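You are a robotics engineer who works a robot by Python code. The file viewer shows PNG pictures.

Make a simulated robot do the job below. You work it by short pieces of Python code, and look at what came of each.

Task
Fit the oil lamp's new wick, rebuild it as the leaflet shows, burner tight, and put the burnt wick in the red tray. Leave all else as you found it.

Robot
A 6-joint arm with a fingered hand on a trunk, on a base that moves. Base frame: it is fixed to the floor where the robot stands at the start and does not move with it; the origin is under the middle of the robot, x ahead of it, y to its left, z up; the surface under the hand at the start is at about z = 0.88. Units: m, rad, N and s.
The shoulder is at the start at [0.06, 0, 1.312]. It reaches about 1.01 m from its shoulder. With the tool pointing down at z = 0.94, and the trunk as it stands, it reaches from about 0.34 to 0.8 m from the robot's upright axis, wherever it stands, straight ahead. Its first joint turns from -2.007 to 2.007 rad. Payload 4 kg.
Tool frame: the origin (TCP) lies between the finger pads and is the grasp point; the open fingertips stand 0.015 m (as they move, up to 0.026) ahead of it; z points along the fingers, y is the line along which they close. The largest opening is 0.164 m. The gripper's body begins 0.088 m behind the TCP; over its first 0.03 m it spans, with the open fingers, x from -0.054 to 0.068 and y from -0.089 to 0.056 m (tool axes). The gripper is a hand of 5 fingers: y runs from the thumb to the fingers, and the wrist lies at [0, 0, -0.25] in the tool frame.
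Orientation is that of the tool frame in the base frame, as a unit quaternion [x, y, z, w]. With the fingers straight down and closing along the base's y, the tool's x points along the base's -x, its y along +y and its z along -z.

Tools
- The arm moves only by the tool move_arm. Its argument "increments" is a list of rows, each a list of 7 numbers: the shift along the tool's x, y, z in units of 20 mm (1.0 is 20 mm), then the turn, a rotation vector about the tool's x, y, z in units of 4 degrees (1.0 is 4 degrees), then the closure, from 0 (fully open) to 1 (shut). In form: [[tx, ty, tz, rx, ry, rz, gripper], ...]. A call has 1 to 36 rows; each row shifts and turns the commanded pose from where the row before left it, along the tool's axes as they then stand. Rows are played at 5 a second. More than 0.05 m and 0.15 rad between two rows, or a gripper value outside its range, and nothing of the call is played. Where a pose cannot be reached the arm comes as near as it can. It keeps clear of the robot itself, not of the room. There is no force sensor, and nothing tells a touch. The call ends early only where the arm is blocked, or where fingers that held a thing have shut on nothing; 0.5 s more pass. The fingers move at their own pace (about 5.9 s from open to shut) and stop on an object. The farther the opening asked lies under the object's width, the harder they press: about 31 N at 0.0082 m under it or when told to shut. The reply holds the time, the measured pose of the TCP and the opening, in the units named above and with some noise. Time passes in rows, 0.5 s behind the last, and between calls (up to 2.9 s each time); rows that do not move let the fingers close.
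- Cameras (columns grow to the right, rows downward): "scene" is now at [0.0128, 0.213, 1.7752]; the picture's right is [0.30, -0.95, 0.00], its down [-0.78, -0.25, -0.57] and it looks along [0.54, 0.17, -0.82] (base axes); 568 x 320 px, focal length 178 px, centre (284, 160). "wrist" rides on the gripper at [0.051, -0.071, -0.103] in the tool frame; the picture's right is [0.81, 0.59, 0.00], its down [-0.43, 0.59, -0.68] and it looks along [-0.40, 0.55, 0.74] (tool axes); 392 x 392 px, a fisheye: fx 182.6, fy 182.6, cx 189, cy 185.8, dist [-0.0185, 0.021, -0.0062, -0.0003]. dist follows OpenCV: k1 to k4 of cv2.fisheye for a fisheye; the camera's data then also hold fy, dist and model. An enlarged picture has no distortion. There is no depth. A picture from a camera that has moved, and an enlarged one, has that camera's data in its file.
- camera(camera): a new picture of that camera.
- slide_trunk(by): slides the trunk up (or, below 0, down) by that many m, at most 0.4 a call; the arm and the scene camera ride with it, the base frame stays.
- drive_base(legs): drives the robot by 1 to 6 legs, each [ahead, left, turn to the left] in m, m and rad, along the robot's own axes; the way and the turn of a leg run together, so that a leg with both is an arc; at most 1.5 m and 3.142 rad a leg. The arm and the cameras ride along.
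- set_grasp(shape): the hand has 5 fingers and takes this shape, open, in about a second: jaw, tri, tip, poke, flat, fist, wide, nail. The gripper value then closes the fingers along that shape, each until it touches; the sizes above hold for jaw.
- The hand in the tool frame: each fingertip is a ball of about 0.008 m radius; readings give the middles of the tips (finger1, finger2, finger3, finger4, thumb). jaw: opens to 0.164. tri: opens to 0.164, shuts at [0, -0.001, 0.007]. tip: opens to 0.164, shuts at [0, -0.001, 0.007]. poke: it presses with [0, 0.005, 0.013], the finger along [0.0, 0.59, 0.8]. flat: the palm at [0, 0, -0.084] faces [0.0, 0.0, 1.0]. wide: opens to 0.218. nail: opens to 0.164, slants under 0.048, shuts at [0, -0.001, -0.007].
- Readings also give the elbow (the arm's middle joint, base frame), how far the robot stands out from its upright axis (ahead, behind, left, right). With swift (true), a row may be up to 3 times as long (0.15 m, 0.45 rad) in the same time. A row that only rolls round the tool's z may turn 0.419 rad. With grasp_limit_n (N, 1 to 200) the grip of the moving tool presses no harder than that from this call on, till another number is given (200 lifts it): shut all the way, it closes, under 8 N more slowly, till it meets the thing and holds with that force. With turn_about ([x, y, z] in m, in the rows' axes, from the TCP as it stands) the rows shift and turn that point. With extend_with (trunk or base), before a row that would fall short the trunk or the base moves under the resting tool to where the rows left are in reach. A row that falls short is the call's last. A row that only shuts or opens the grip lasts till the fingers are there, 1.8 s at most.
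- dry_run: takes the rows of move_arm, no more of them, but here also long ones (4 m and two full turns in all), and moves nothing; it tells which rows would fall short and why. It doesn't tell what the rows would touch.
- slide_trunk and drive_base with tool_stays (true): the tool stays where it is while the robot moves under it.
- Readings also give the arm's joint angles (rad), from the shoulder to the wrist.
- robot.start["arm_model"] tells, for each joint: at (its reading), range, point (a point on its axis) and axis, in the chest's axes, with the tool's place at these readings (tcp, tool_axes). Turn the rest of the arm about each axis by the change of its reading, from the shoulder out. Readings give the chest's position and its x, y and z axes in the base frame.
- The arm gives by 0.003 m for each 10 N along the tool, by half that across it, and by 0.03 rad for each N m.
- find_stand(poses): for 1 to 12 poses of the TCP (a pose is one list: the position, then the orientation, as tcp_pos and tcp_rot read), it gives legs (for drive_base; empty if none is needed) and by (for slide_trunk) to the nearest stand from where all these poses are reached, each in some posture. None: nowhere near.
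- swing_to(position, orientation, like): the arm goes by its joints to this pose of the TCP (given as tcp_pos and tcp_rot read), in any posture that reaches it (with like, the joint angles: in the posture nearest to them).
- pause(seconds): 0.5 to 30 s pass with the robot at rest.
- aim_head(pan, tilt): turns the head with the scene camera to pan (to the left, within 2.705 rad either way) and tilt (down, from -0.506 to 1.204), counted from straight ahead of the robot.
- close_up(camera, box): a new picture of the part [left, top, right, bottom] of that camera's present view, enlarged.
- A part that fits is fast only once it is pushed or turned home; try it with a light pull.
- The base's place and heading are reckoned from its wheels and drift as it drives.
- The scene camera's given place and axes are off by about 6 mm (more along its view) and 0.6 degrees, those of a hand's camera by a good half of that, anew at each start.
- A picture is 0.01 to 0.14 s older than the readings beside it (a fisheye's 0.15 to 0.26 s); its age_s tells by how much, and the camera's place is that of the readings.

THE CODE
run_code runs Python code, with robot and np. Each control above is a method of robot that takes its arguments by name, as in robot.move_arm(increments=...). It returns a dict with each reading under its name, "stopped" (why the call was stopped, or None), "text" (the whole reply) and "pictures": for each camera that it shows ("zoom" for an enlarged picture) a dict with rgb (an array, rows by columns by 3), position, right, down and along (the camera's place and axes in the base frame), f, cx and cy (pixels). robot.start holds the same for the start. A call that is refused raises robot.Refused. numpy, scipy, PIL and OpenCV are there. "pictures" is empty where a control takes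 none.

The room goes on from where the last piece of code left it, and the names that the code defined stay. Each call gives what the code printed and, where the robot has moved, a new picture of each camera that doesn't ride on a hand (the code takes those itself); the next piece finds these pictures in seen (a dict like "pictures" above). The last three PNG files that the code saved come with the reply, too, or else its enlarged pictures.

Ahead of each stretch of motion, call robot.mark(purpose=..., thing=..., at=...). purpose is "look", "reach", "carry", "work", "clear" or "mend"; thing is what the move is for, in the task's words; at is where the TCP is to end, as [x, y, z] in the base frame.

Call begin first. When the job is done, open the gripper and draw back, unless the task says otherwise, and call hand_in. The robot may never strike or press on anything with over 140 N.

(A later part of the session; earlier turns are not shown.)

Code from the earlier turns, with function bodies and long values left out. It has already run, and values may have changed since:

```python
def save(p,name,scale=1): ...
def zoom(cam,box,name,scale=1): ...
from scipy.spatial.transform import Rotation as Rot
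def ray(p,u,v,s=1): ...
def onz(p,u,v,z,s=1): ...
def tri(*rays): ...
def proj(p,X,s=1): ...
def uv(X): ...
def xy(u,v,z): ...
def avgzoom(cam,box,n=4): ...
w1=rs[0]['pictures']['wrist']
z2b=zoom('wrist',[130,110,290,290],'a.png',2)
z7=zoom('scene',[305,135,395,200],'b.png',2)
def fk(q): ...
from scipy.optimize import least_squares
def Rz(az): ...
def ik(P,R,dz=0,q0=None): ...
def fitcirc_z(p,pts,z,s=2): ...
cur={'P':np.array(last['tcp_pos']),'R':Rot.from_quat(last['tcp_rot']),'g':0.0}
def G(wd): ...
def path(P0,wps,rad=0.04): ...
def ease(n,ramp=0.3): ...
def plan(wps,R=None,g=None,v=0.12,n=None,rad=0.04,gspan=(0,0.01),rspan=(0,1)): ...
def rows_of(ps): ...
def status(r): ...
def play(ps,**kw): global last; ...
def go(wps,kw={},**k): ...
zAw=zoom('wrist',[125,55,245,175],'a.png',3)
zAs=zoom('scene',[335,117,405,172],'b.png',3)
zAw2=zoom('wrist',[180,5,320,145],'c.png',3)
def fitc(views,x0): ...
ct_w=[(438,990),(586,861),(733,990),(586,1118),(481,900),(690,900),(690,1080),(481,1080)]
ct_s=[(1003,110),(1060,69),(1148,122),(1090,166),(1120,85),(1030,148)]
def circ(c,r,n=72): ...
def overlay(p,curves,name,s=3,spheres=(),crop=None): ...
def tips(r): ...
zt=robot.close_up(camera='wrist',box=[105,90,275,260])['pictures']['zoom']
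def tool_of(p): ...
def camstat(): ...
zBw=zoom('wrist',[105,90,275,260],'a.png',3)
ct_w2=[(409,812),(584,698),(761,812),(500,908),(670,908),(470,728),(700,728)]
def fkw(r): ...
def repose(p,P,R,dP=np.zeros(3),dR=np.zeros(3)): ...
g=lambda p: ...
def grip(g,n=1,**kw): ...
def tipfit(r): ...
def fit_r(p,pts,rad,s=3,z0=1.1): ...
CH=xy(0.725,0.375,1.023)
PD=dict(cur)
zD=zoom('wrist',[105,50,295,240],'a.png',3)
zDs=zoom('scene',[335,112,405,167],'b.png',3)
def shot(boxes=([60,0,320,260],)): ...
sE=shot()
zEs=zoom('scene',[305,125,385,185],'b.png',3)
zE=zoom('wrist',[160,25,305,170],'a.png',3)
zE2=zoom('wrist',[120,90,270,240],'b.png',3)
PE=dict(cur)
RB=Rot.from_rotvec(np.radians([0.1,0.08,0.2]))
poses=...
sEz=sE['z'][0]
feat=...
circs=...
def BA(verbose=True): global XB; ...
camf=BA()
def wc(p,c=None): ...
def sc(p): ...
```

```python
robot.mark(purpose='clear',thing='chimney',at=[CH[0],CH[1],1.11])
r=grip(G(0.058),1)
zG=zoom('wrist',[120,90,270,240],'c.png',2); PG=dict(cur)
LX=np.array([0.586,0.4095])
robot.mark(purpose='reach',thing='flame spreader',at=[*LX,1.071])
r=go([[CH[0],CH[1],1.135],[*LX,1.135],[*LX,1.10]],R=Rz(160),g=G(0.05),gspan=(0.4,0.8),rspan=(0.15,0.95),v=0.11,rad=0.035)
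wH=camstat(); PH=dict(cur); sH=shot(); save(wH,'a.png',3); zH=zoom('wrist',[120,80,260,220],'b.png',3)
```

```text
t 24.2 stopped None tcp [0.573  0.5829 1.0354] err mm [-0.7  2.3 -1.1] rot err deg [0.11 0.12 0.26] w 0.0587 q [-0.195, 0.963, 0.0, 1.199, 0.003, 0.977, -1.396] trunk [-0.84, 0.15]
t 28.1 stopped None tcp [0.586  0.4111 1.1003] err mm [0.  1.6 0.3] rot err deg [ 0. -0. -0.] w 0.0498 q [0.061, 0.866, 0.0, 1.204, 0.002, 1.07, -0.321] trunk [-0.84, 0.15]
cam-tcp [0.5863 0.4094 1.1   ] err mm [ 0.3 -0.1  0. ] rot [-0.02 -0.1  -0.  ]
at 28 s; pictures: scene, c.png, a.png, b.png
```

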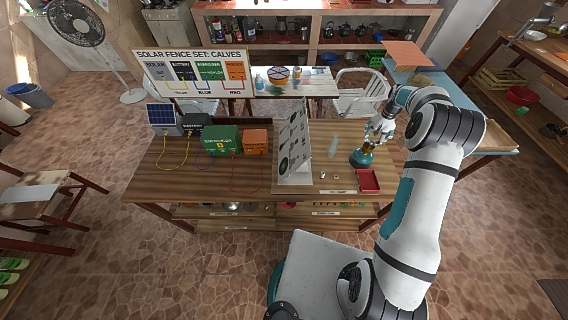

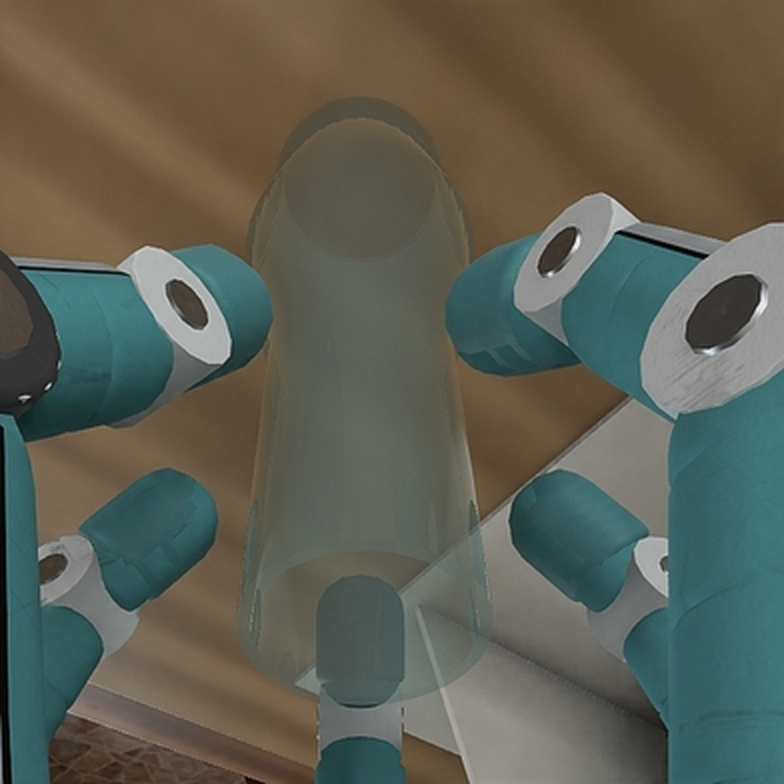

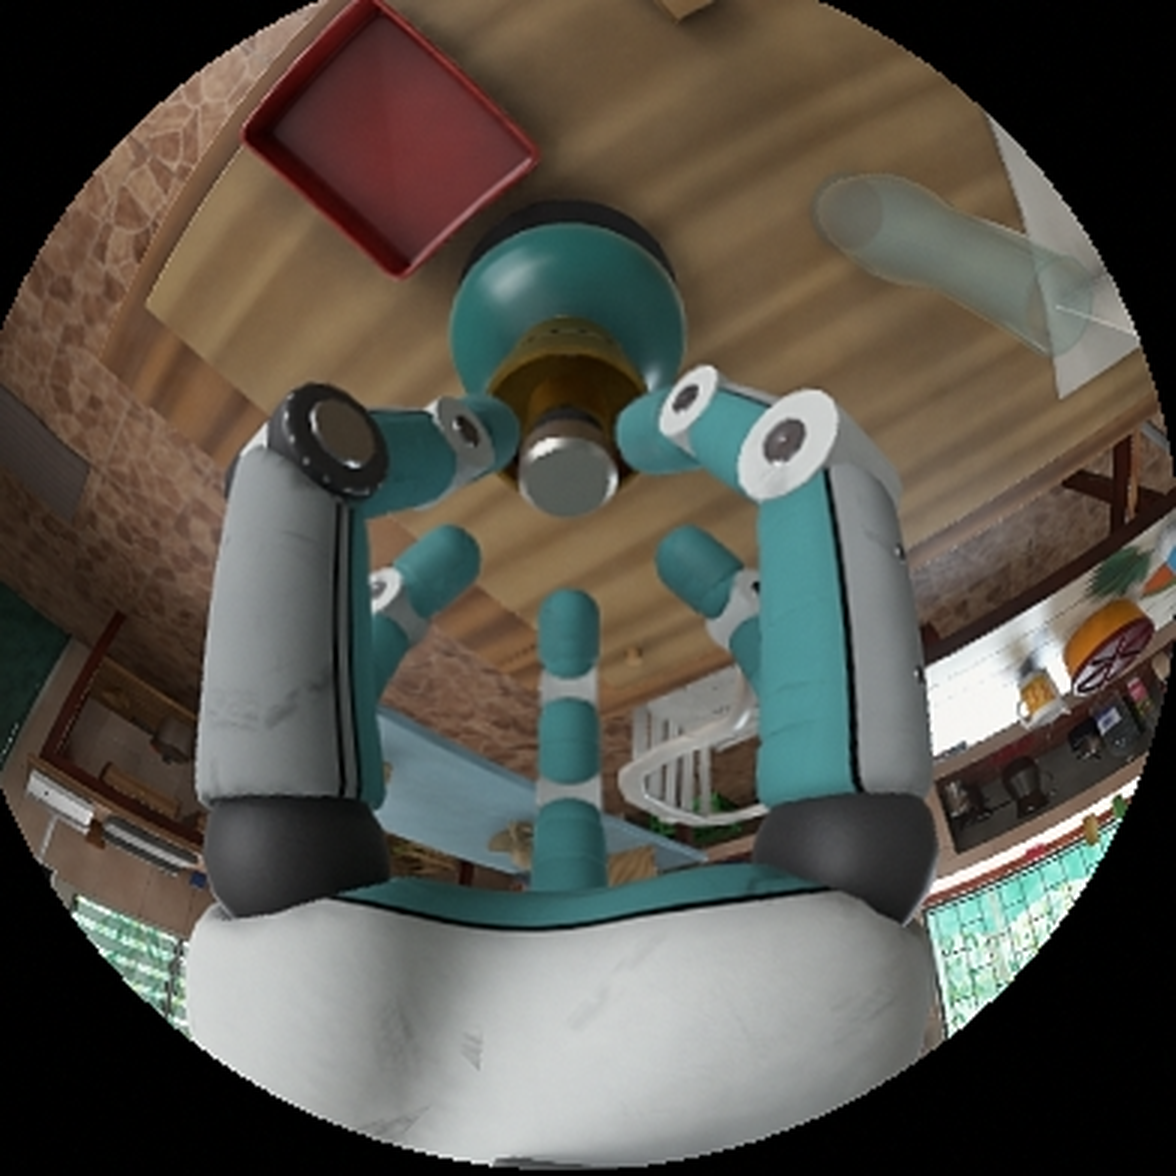

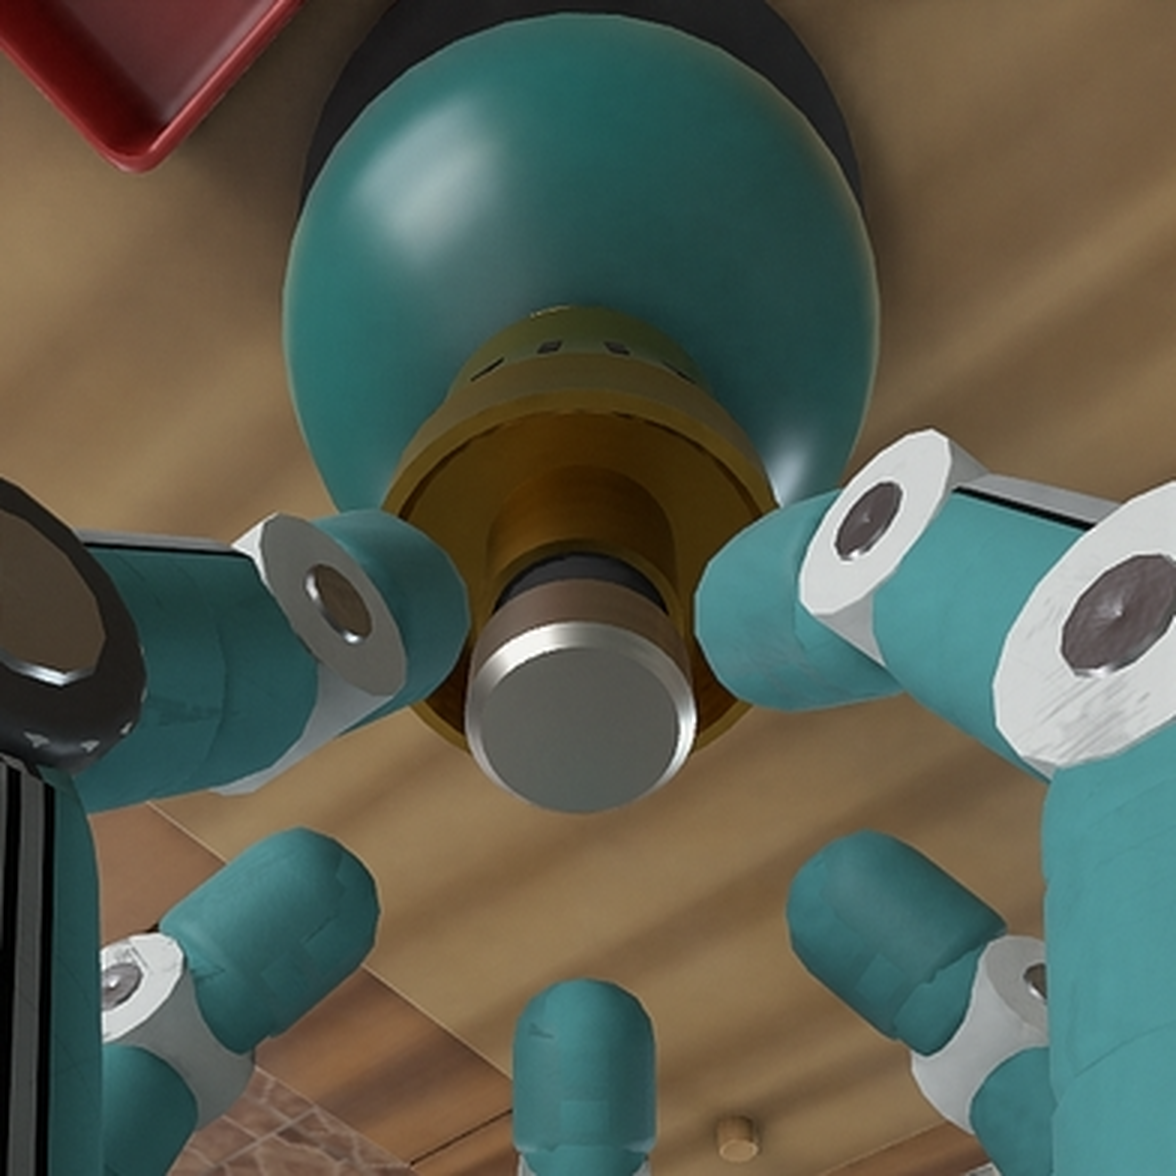

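```python
RB=Rot.from_rotvec(np.radians([0.05,0.0,0.1]))
poses['H']=(PH['P'],RB*PH['R'],0.0006)
feat['peg'].append(('H',zH,3,741,1146))
feat['matNR']=[('H',wH,3,146,303),('S',z7,2,1121,581)]
feat['plateFR']=[('H',wH,3,1059,398),('W1',z2b,2,121,408),('A',zt,3,692,748)]
circs['spreader'][0].append(('H',zH,3,[(466,712),(581,621),(697,712),(581,811),(503,647),(660,647)]))
camf=BA()
H_=camf('H',zH)
def on_axis(p,pts,c,s=3,z0=1.0):
    r=least_squares(lambda x:np.linalg.norm(np.array([onz(p,a,b,x[0],s) for a,b in pts])[:,:2]-c[:2],axis=1)-x[1],[z0,0.02]);return r.x
c=XB[-4:]
print('top',on_axis(H_,[(481,725),(581,643),(682,725),(581,812)],c,3,1.07))
print('head bottom',[(zz,np.linalg.norm(onz(H_,581,577,zz,3)[:2]-c[:2]).round(4)) for zz in (1.056,1.058,1.06,1.062)])
print('rim',on_axis(H_,[(383,510),(470,425),(581,392),(700,428),(778,510),(415,708),(465,750),(700,750),(750,712)],c,3,1.04))
```

```text
hole [0.4307 0.5246 0.9042] 0.8
wick [0.4048 0.6007 0.943 ] 1.0
plate [0.3433 0.6365 0.8945] 0.7
gusset [0.419  0.675  0.8951] 1.3
labFL [0.3232 0.5944 0.8931] 1.2
labFR [0.3878 0.4045 0.8931] 0.4
labNL [0.3066 0.5891 0.8918] 0.6
labNR [0.3712 0.3984 0.8913] 0.6
board [0.3294 0.6753 1.1595] 0.1
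peg [0.9017 0.3556 0.9021] 1.1
matNR [0.4493 0.1534 0.8939] 0.3
plateFR [0.7435 0.7726 0.8927] 1.1
chimtop [0.5861 0.4084 1.1993 0.0186] 1.7
spreader [0.5865 0.4082 1.071  0.0143] 1.1
handeye mm [ 1.  -1.8  0.3] +- [0.7 0.8 2.8] deg [-0.14 -0.37  0.04] scene [ 5.1 -3.3  1.4] [-0.14  0.18  0.04] sd feat [0.8 0.9 3.2]
W1 [-1.5 -1.4 -0.9] [-0.03  0.02  0.01] | A [ 0.3  1.1 -0.4] [ 0.02 -0.03 -0.03] | B [-0.2 -0.9  0. ] [ 0.01 -0.01 -0.  ] | D [-0.1 -0.4 -0.1] [-0.03  0.    0.03] | E [0.2 0.5 0.4] [0.03 0.02 0.02] | H [-0.1  0.1  0.2] [-0.02 -0.   -0.06] | 
top [1.0732 0.0124]
head bottom [(1.056, np.float64(0.0118)), (1.058, np.float64(0.0128)), (1.06, np.float64(0.0139)), (1.062, np.float64(0.015))]
rim [1.0435 0.03  ]
at 28 s; pictures: none, as the robot has not moved
```

```python
E2=camf('E',zE2)
o,d=ray(E2,542,824,3)
for zz in np.arange(1.040,1.050,0.002):
    X=o+d*(zz-o[2])/d[2]; print(round(zz-1.0504,4),np.linalg.norm(X[:2]-PE['P'][:2]).round(4))
ang=np.radians([-18,54,126,198,270])
def nomtips(wd,c=None): c=c or cur; return c['P']+c['R'].apply(np.c_[(wd/2+.008)*np.cos(ang),(wd/2+.008)*np.sin(ang),0*ang+.007])
overlay(H_,[circ([.5865,.4082,1.071],.0143)],'a.png',3,[(t,0.008) for t in nomtips(0.05)])
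zHs=robot.close_up(camera='scene',box=[345,115,405,160])['pictures']['zoom']
overlay(sc(zHs),[circ([.5865,.4082,1.071],.0143,30),circ([.5865,.4082,1.061],.0143,30)],'b.png',3,[(t,0.008) for t in nomtips(0.05)])
```

```text
-0.0104 0.0253
-0.0084 0.0233
-0.0064 0.0213
-0.0044 0.0192
-0.0024 0.0172
-0.0004 0.0152
at 28 s; pictures: a.png, b.png
```

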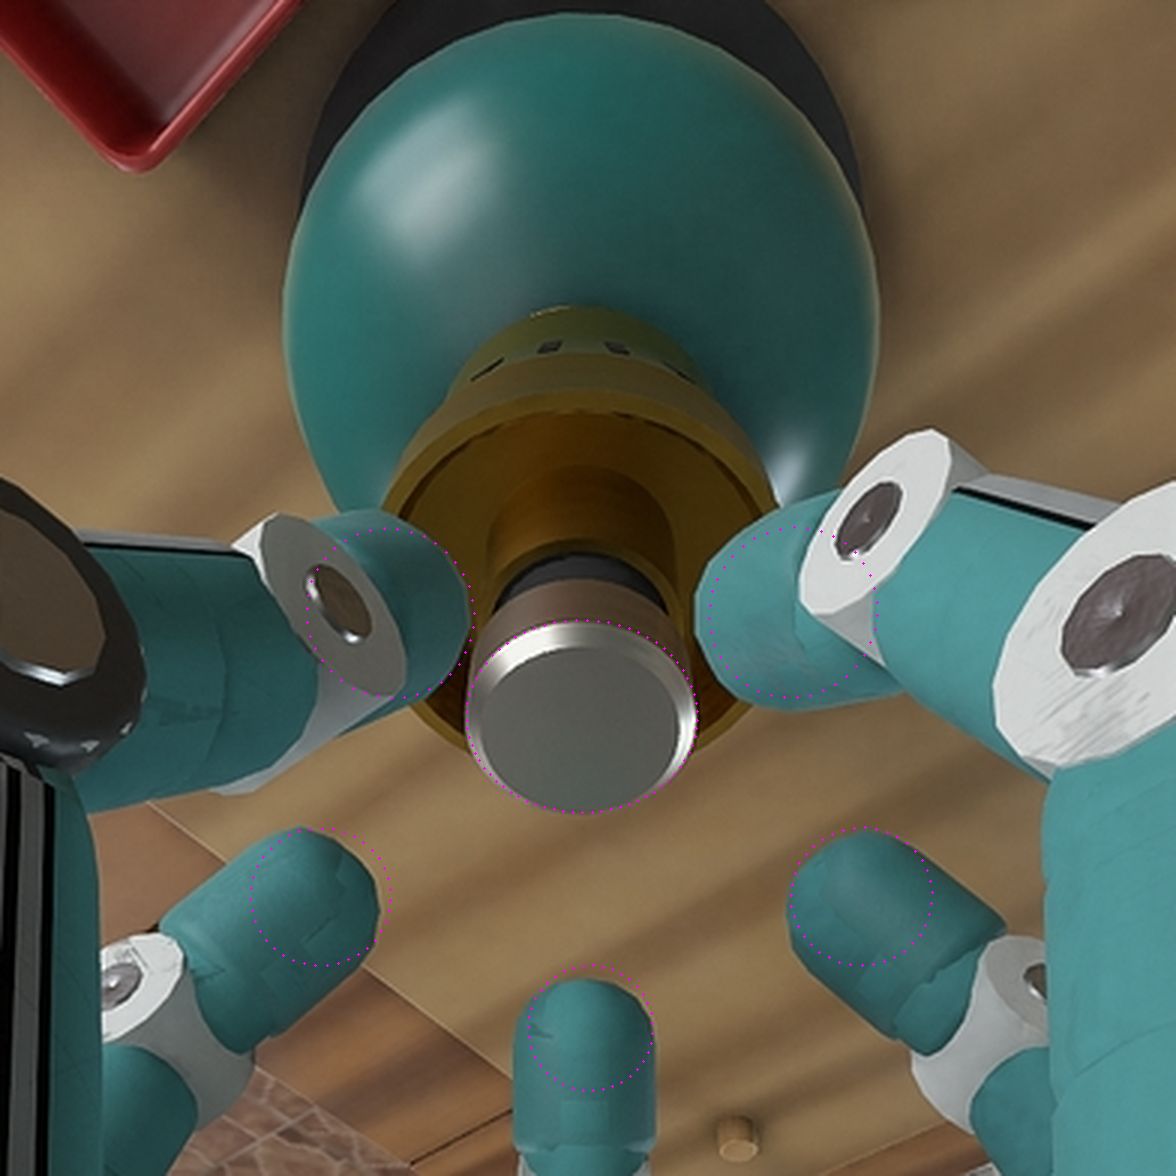

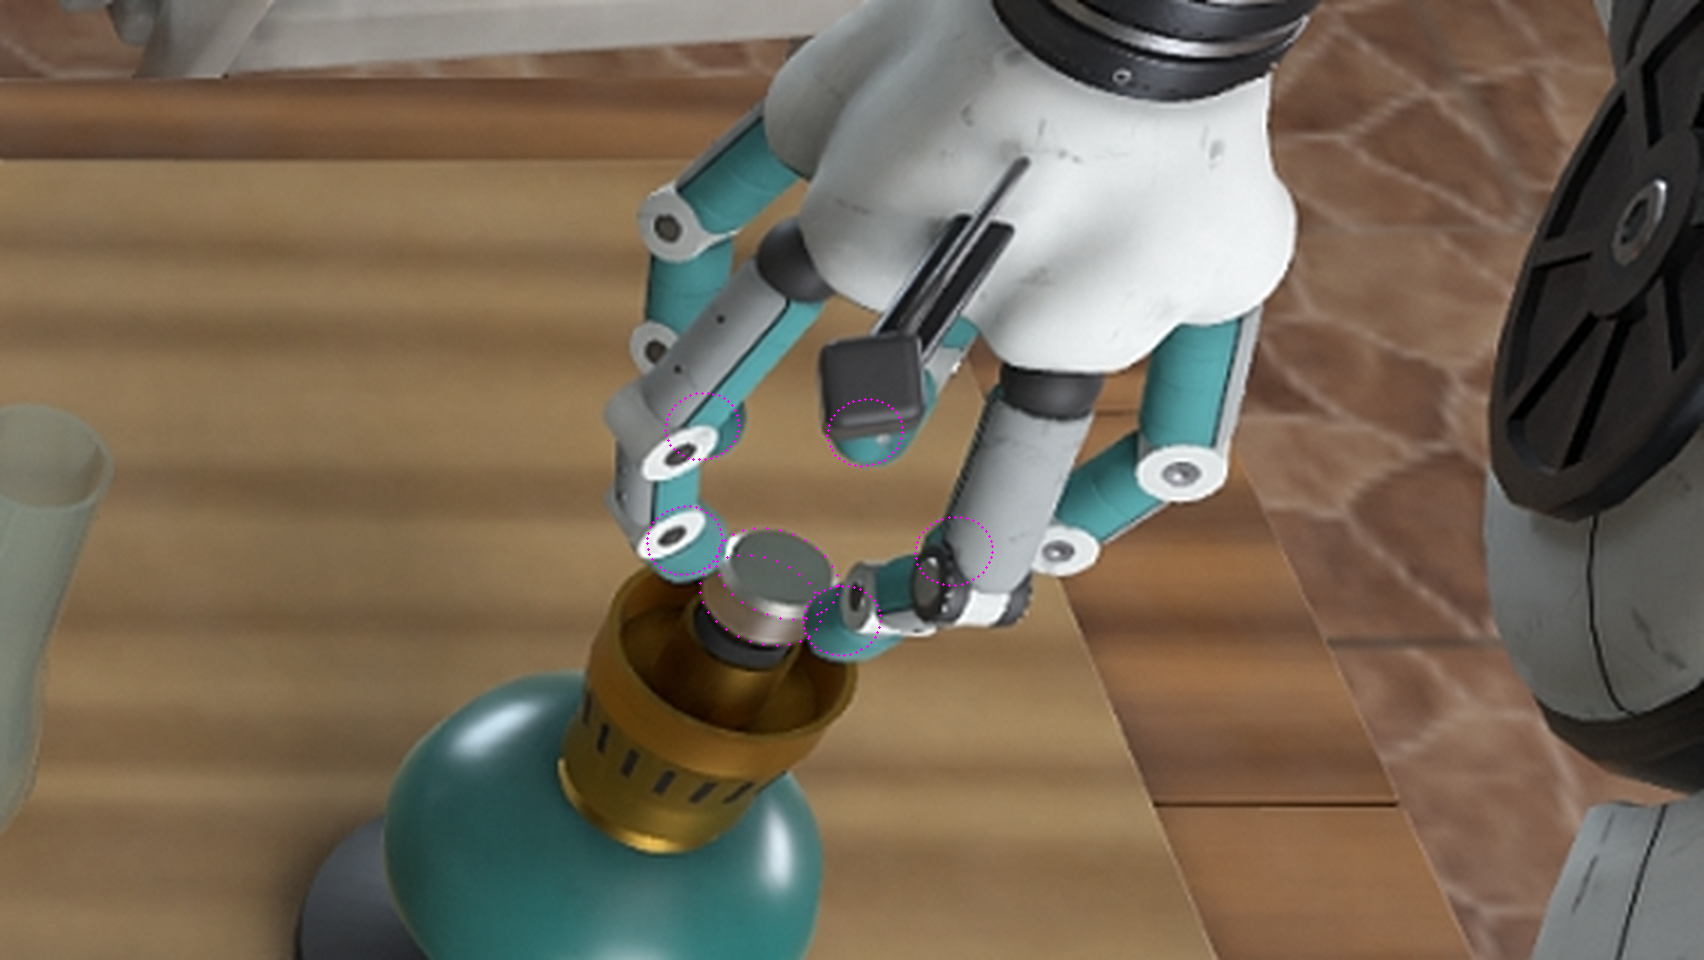

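```python
import inspect
SYM=[(zH,583,620,0.007,0.0267),(zH,583.5,905,0.007,-0.0102),(zH,585,1050,0.005,-0.035)]
def symres(x):
    out=[];dc=np.array([np.cos(np.radians(-54)),np.sin(np.radians(-54)),0])
    for p,u,v,z_,r_ in SYM:
        q=repose(p,np.zeros(3),Rot.identity(),x[:3],x[3:6]);out.append((proj(q,dc*r_+[0,0,z_],3)[0]-u)/1.5)
    return np.array(out)
_ls=least_squares
def BA2():
    global least_squares
    least_squares=lambda f,x0,**k:_ls(lambda x:np.r_[f(x),symres(x)],x0,**k)
    try: return BA()
    finally: least_squares=_ls
camf=BA2()
LX=XB[-4:-2].copy(); print(LX)
robot.mark(purpose='reach',thing='flame spreader',at=[*LX,1.07])
r=go([[*LX,1.07]],g=G(0.04),n=5)
zI=zoom('wrist',[120,100,260,240],'a.png',3); PI=dict(cur)
r=grip(1.0,1,grasp_limit_n=8); tipfit(r)
zJ=zoom('wrist',[120,100,260,240],'b.png',3)
```

```text
hole [0.4304 0.5252 0.9046] 0.7
wick [0.4045 0.6011 0.9434] 1.0
plate [0.3431 0.6369 0.8948] 0.8
gusset [0.4187 0.6754 0.8955] 1.3
labFL [0.323  0.5949 0.8935] 1.2
labFR [0.3875 0.4051 0.8934] 0.4
labNL [0.3064 0.5896 0.8921] 0.6
labNR [0.3709 0.399  0.8916] 0.6
board [0.3291 0.6756 1.1597] 0.2
peg [0.9012 0.3562 0.9024] 1.2
matNR [0.4492 0.1541 0.8939] 0.3
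plateFR [0.743  0.7729 0.8931] 1.2
chimtop [0.5856 0.409  1.1995 0.0186] 1.7
spreader [0.5861 0.4088 1.0713 0.0143] 1.0
handeye mm [ 1.7 -1.3  0.3] +- [0.5 0.7 2.8] deg [-0.16 -0.39  0.03] scene [ 5. -3.  1.] [-0.14  0.16  0.04] sd feat [0.8 0.8 3.2]
W1 [-1.3 -1.4 -0.9] [-0.03  0.02  0.01] | A [ 0.4  1.2 -0.4] [ 0.02 -0.03 -0.03] | B [-0.1 -0.8  0.1] [ 0.01 -0.01  0.  ] | D [-0.  -0.4 -0.1] [-0.03 -0.    0.03] | E [0.2 0.5 0.4] [0.03 0.02 0.03] | H [-0.6 -0.1  0.1] [-0.02 -0.   -0.05] | 
[0.5861 0.4088]
t 29.7 stopped None tcp [0.5863 0.4111 1.0684] err mm [ 0.2  2.3 -1.6] rot err deg [ 0. -0. -0.] w 0.0412 q [0.061, 0.908, 0.0, 1.211, 0.002, 1.021, -0.321] trunk [-0.84, 0.15]
t 31.4 stopped None tcp [0.5862 0.4106 1.0683] err mm [ 0.1  1.8 -1.7] rot err deg [ 0. -0. -0.] w 0.0219 q [0.061, 0.908, 0.0, 1.211, 0.002, 1.021, -0.321] trunk [-0.84, 0.15]
tip radii [19.3 19.2 20.3 19.9 19.5] z [5.8 6.5 6.5 7.5 6.8] centre(base) mm [ 0.3 -0.4 -0. ] dia 23.3
at 31 s; pictures: scene, a.png, b.png
```

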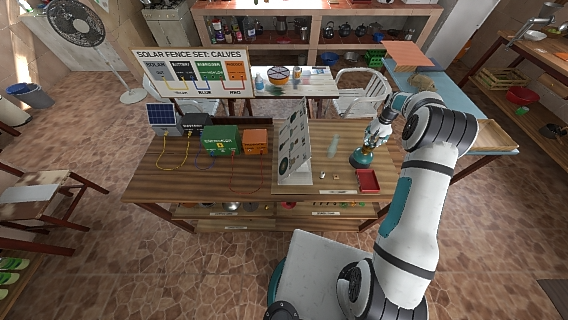

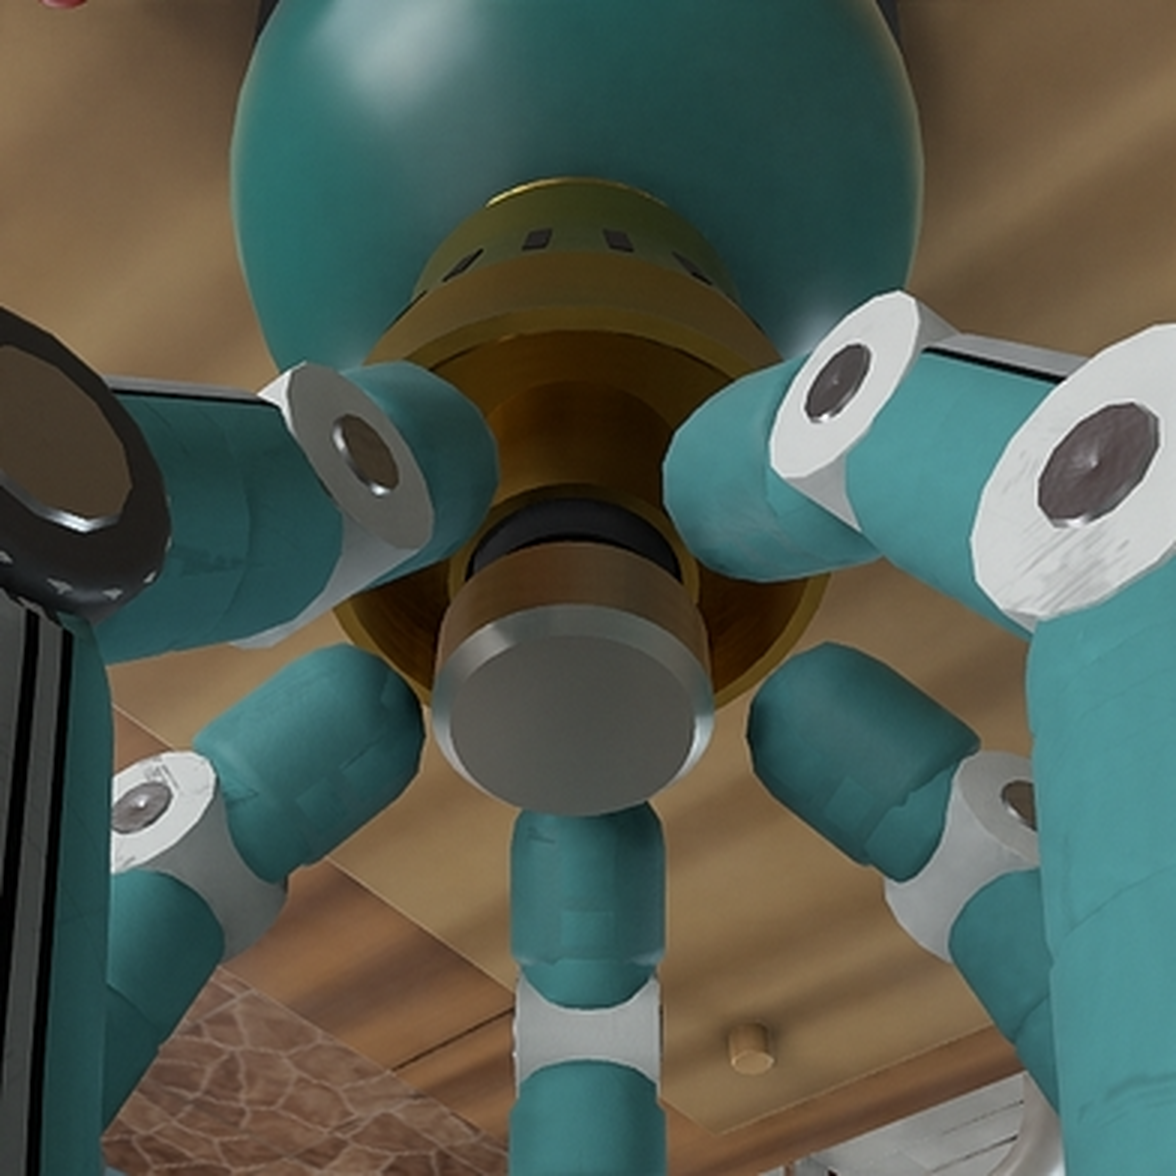

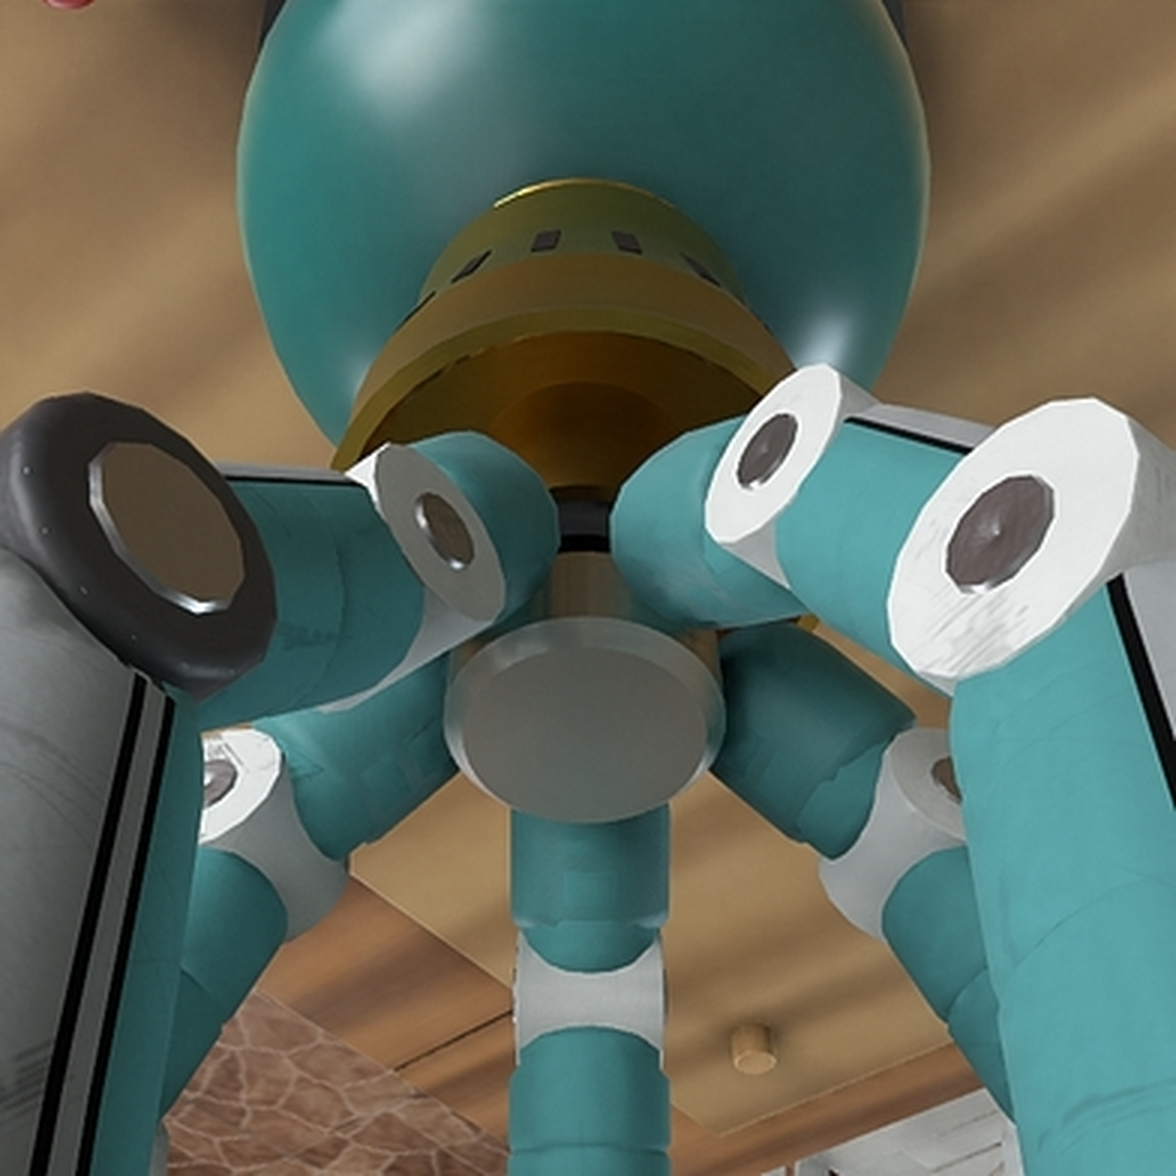

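```python
BL=np.array([0.4304,0.5252])
robot.mark(purpose='carry',thing='flame spreader',at=[*BL,0.928])
ps=[(cur['P']+[0,0,dz],cur['R'],1.0) for dz in (0.002,0.007,0.015,0.026,0.04)]
P0=cur['P'].copy(); cur['P']=ps[-1][0]
out,s=path(cur['P'],[[*LX,1.135],[*BL,1.125],[*BL,0.962]],rad=[0.025,0.07]); cur['P']=P0
def tail(out,s,step,nend=4):
    n=int(np.ceil(s[-1]/step+nend/2)); v=np.minimum(1,(n-np.arange(n)-0.5)/nend); v[0]*=0.7; e=np.cumsum(v)/v.sum()
    return [np.array([np.interp(k*s[-1],s,out[:,j]) for j in range(3)]) for k in e]
ps+=[(P,cur['R'],1.0) for P in tail(out,s,0.025)]
r=play(ps); tipfit(r)
wK=camstat(); PK=dict(cur); zK=zoom('wrist',[130,90,250,210],'a.png',3); zKs=zoom('scene',[310,145,370,190],'b.png',3)
```

```text
t 36.1 stopped None tcp [0.4316 0.5275 0.9622] err mm [1.2 2.3 0.2] rot err deg [ 0. -0. -0.] w 0.0229 q [-0.15, 0.773, 0.0, 1.817, 0.002, 0.55, -0.112] trunk [-0.84, 0.15]
tip radii [19.3 18.6 20.2 19.9 18.7] z [5.8 7.1 6.3 7.5 5.8] centre(base) mm [ 0.4 -0.5 -0. ] dia 22.7
cam-tcp [0.4304 0.5276 0.9612] err mm [ 0.   2.4 -0.8] rot [-0.06 -0.13  0.04]
at 36 s; pictures: scene, a.png, b.png
```

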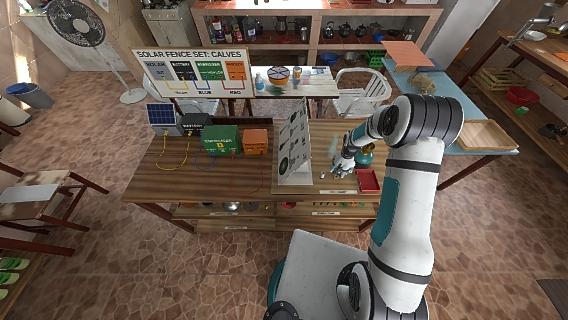

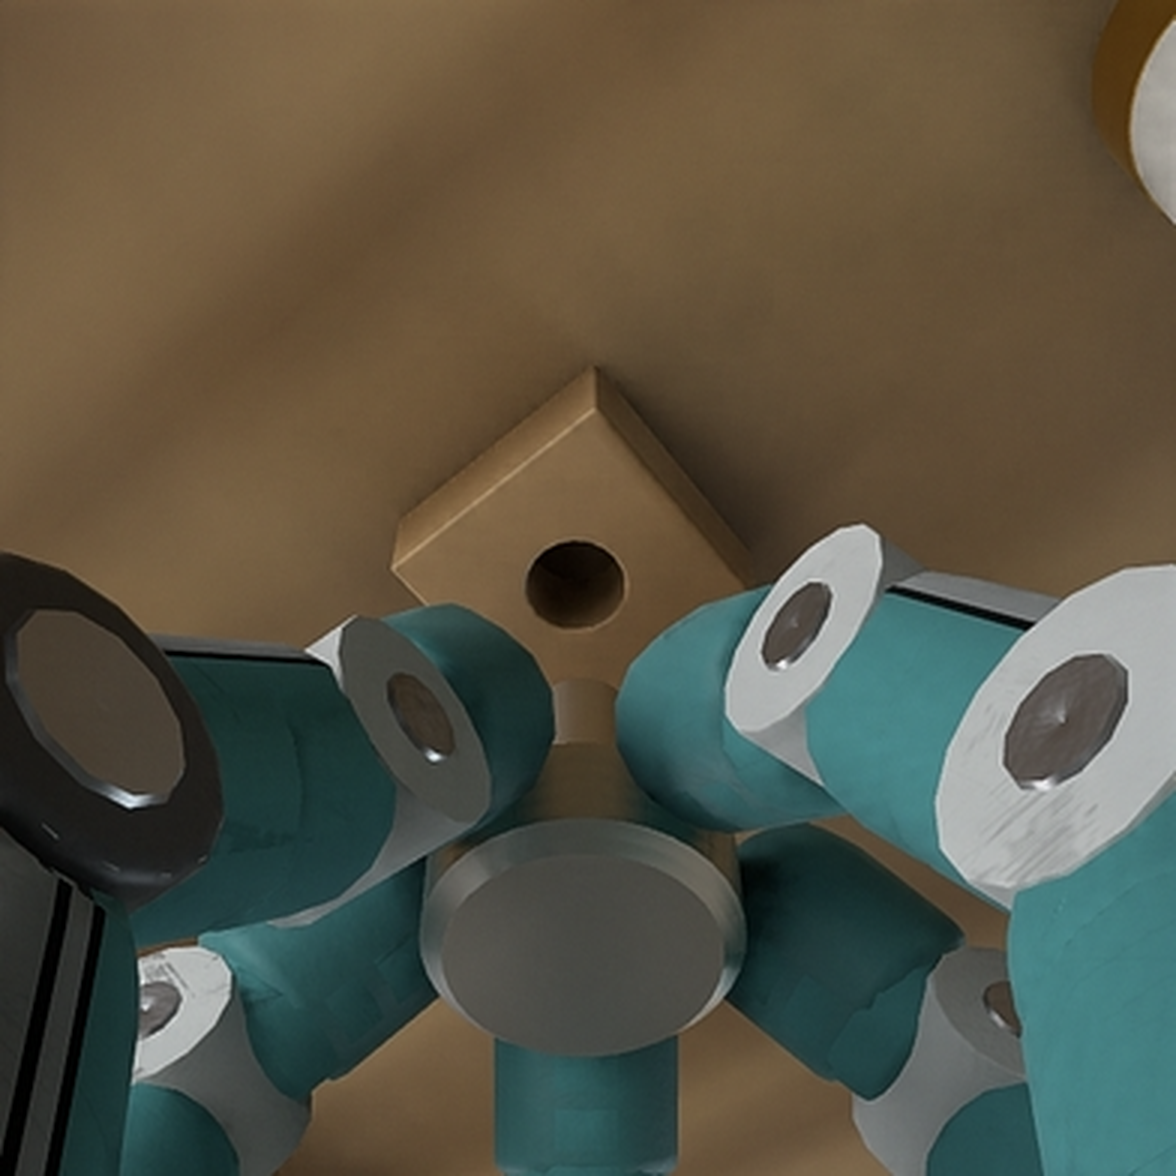

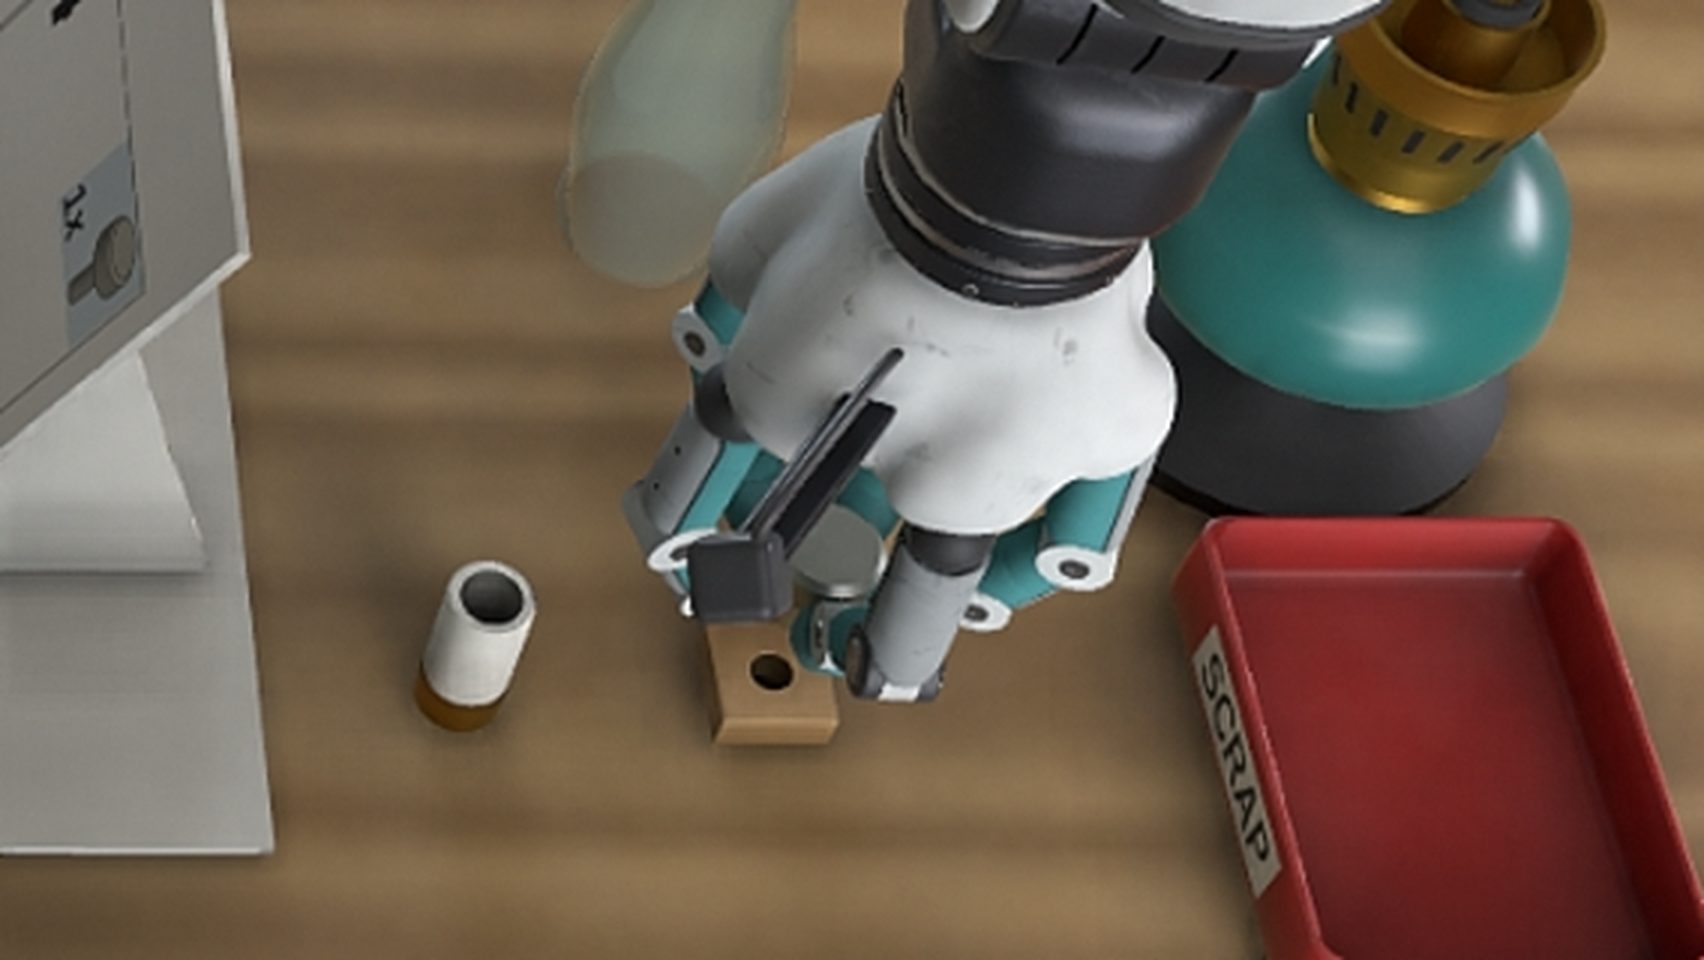

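```python
K_=wc(zK)
hp=[(526,585),(576,540),(626,585),(576,629)]
print('hole',fitcirc_z(K_,hp,0.9046,3),cur['P'])
def fit3d(p,pts,rad,x0,s=3):
    rs=[ray(p,a,b,s) for a,b in pts]
    def f(x):
        n=np.array([x[3],x[4],1.]);return np.array([np.linalg.norm(o+d*((x[:3]-o)@n)/(d@n)-x[:3])-rad for o,d in rs])
    r=_ls(f,np.r_[x0,0,0],x_scale=[.001]*3+[.02]*2);return r.x[:3],np.degrees(r.x[3:]).round(1),round(float(np.std(r.fun)),5)
print('top before',fit3d(wc(zI,PI),[(450,724),(574,634),(698,724),(574,815),(486,660),(662,660),(486,788),(662,788)],0.0124,[.586,.408,1.073]))
print('top now',fit3d(K_,[(440,954),(582,852),(724,954),(582,1055),(482,882),(682,882),(482,1026),(682,1026)],0.0124,[.43,.525,.965]))
for zz in (0.926,0.93,0.934,0.938): print(zz,onz(K_,585,678,zz,3)-cur['P'])
print(onz(K_,594,367,0.892,3),onz(K_,597,407,0.9046,3))
```

```text
hole (array([0.431 , 0.524 , 0.0057]), 1.8012543560732963e-05) [0.4304 0.5252 0.962 ]
top before (array([0.5871, 0.4074, 1.0738]), array([0.7, 0.1]), 2e-05)
top now (array([0.4335, 0.5239, 0.9654]), array([ 1.4, -0.4]), 2e-05)
0.926 [-0.0002  0.0002 -0.036 ]
0.93 [-0.0026  0.0011 -0.032 ]
0.934 [-0.005  0.002 -0.028]
0.938 [-0.0074  0.0029 -0.024 ]
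[0.4126 0.533  0.892 ] [0.412  0.5335 0.9046]
at 36 s; pictures: none, as the robot has not moved
```

```python
r=go([[0.4292,0.5243,0.940]],n=4)
wL=camstat(); PL=dict(cur); zL=zoom('wrist',[155,130,225,200],'a.png',3); zLs=zoom('scene',[310,145,370,190],'b.png',2)
```

```text
t 37.2 stopped None tcp [0.4293 0.5258 0.9401] err mm [0.1 1.5 0.1] rot err deg [-0.02  0.16 -0.  ] w 0.0228 q [-0.15, 0.822, 0.0, 1.806, 0.002, 0.513, -0.112] trunk [-0.84, 0.15]
cam-tcp [0.4297 0.5259 0.9413] err mm [0.5 1.6 1.3] rot [-0.13  0.   -0.02]
at 37 s; pictures: scene, a.png, b.png
```

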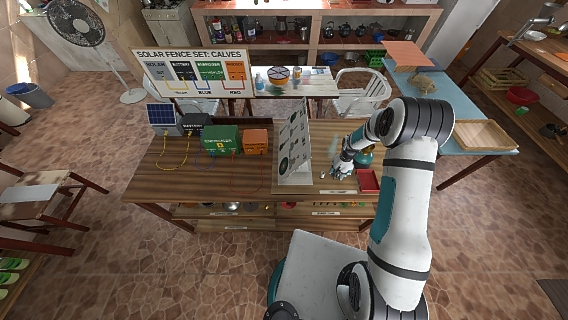

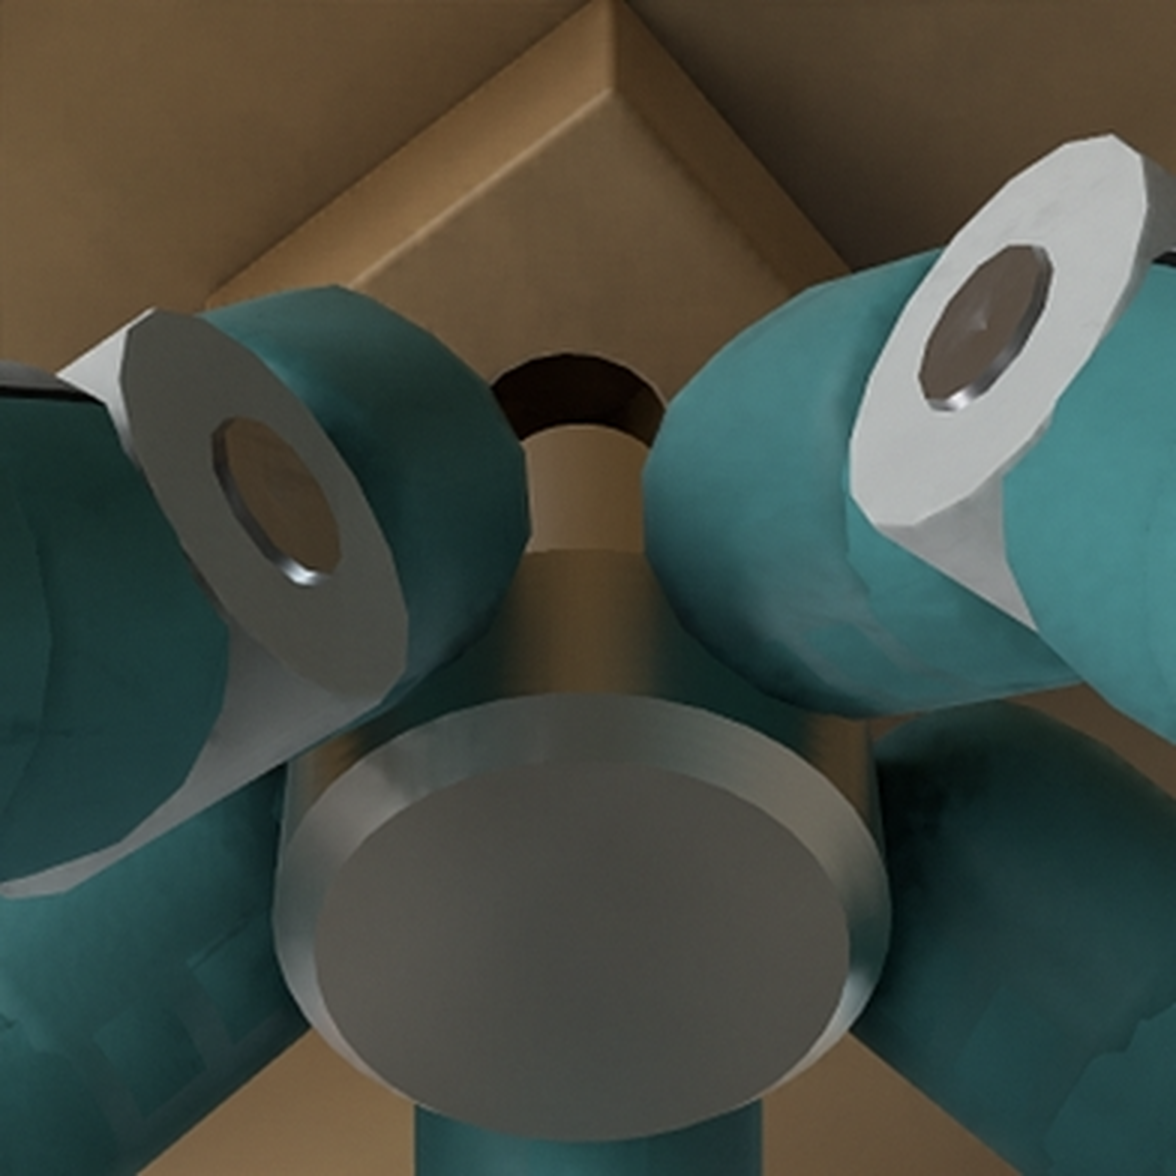

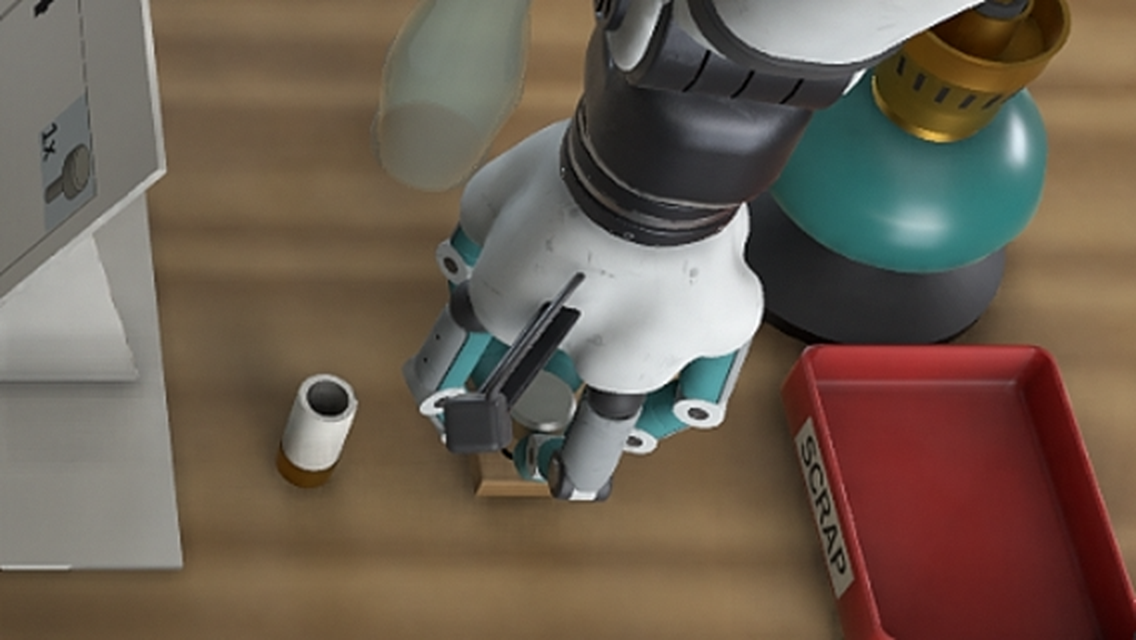

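```python
r=go([[0.4286,0.5235,0.9375],[0.4286,0.5235,0.9245]],n=5,rad=0.001)
wM=camstat(); PM=dict(cur); zM=zoom('wrist',[150,135,230,215],'a.png',3); tipfit(r)
```

```text
t 38.7 stopped None tcp [0.4283 0.5252 0.9251] err mm [-0.3  1.7  0.6] rot err deg [ 0.09 -0.07 -0.  ] w 0.0228 q [-0.147, 0.853, 0.0, 1.796, 0.003, 0.487, -0.115] trunk [-0.84, 0.15]
cam-tcp [0.4293 0.5262 0.9261] err mm [0.7 2.7 1.6] rot [ 0.06 -0.16  0.02]
tip radii [19.3 19.6 21.1 19.9 18.1] z [5.8 7.1 6.7 7.5 5.5] centre(base) mm [ 1.2 -0.3 -0. ] dia 23.2
at 39 s; pictures: scene, a.png
```

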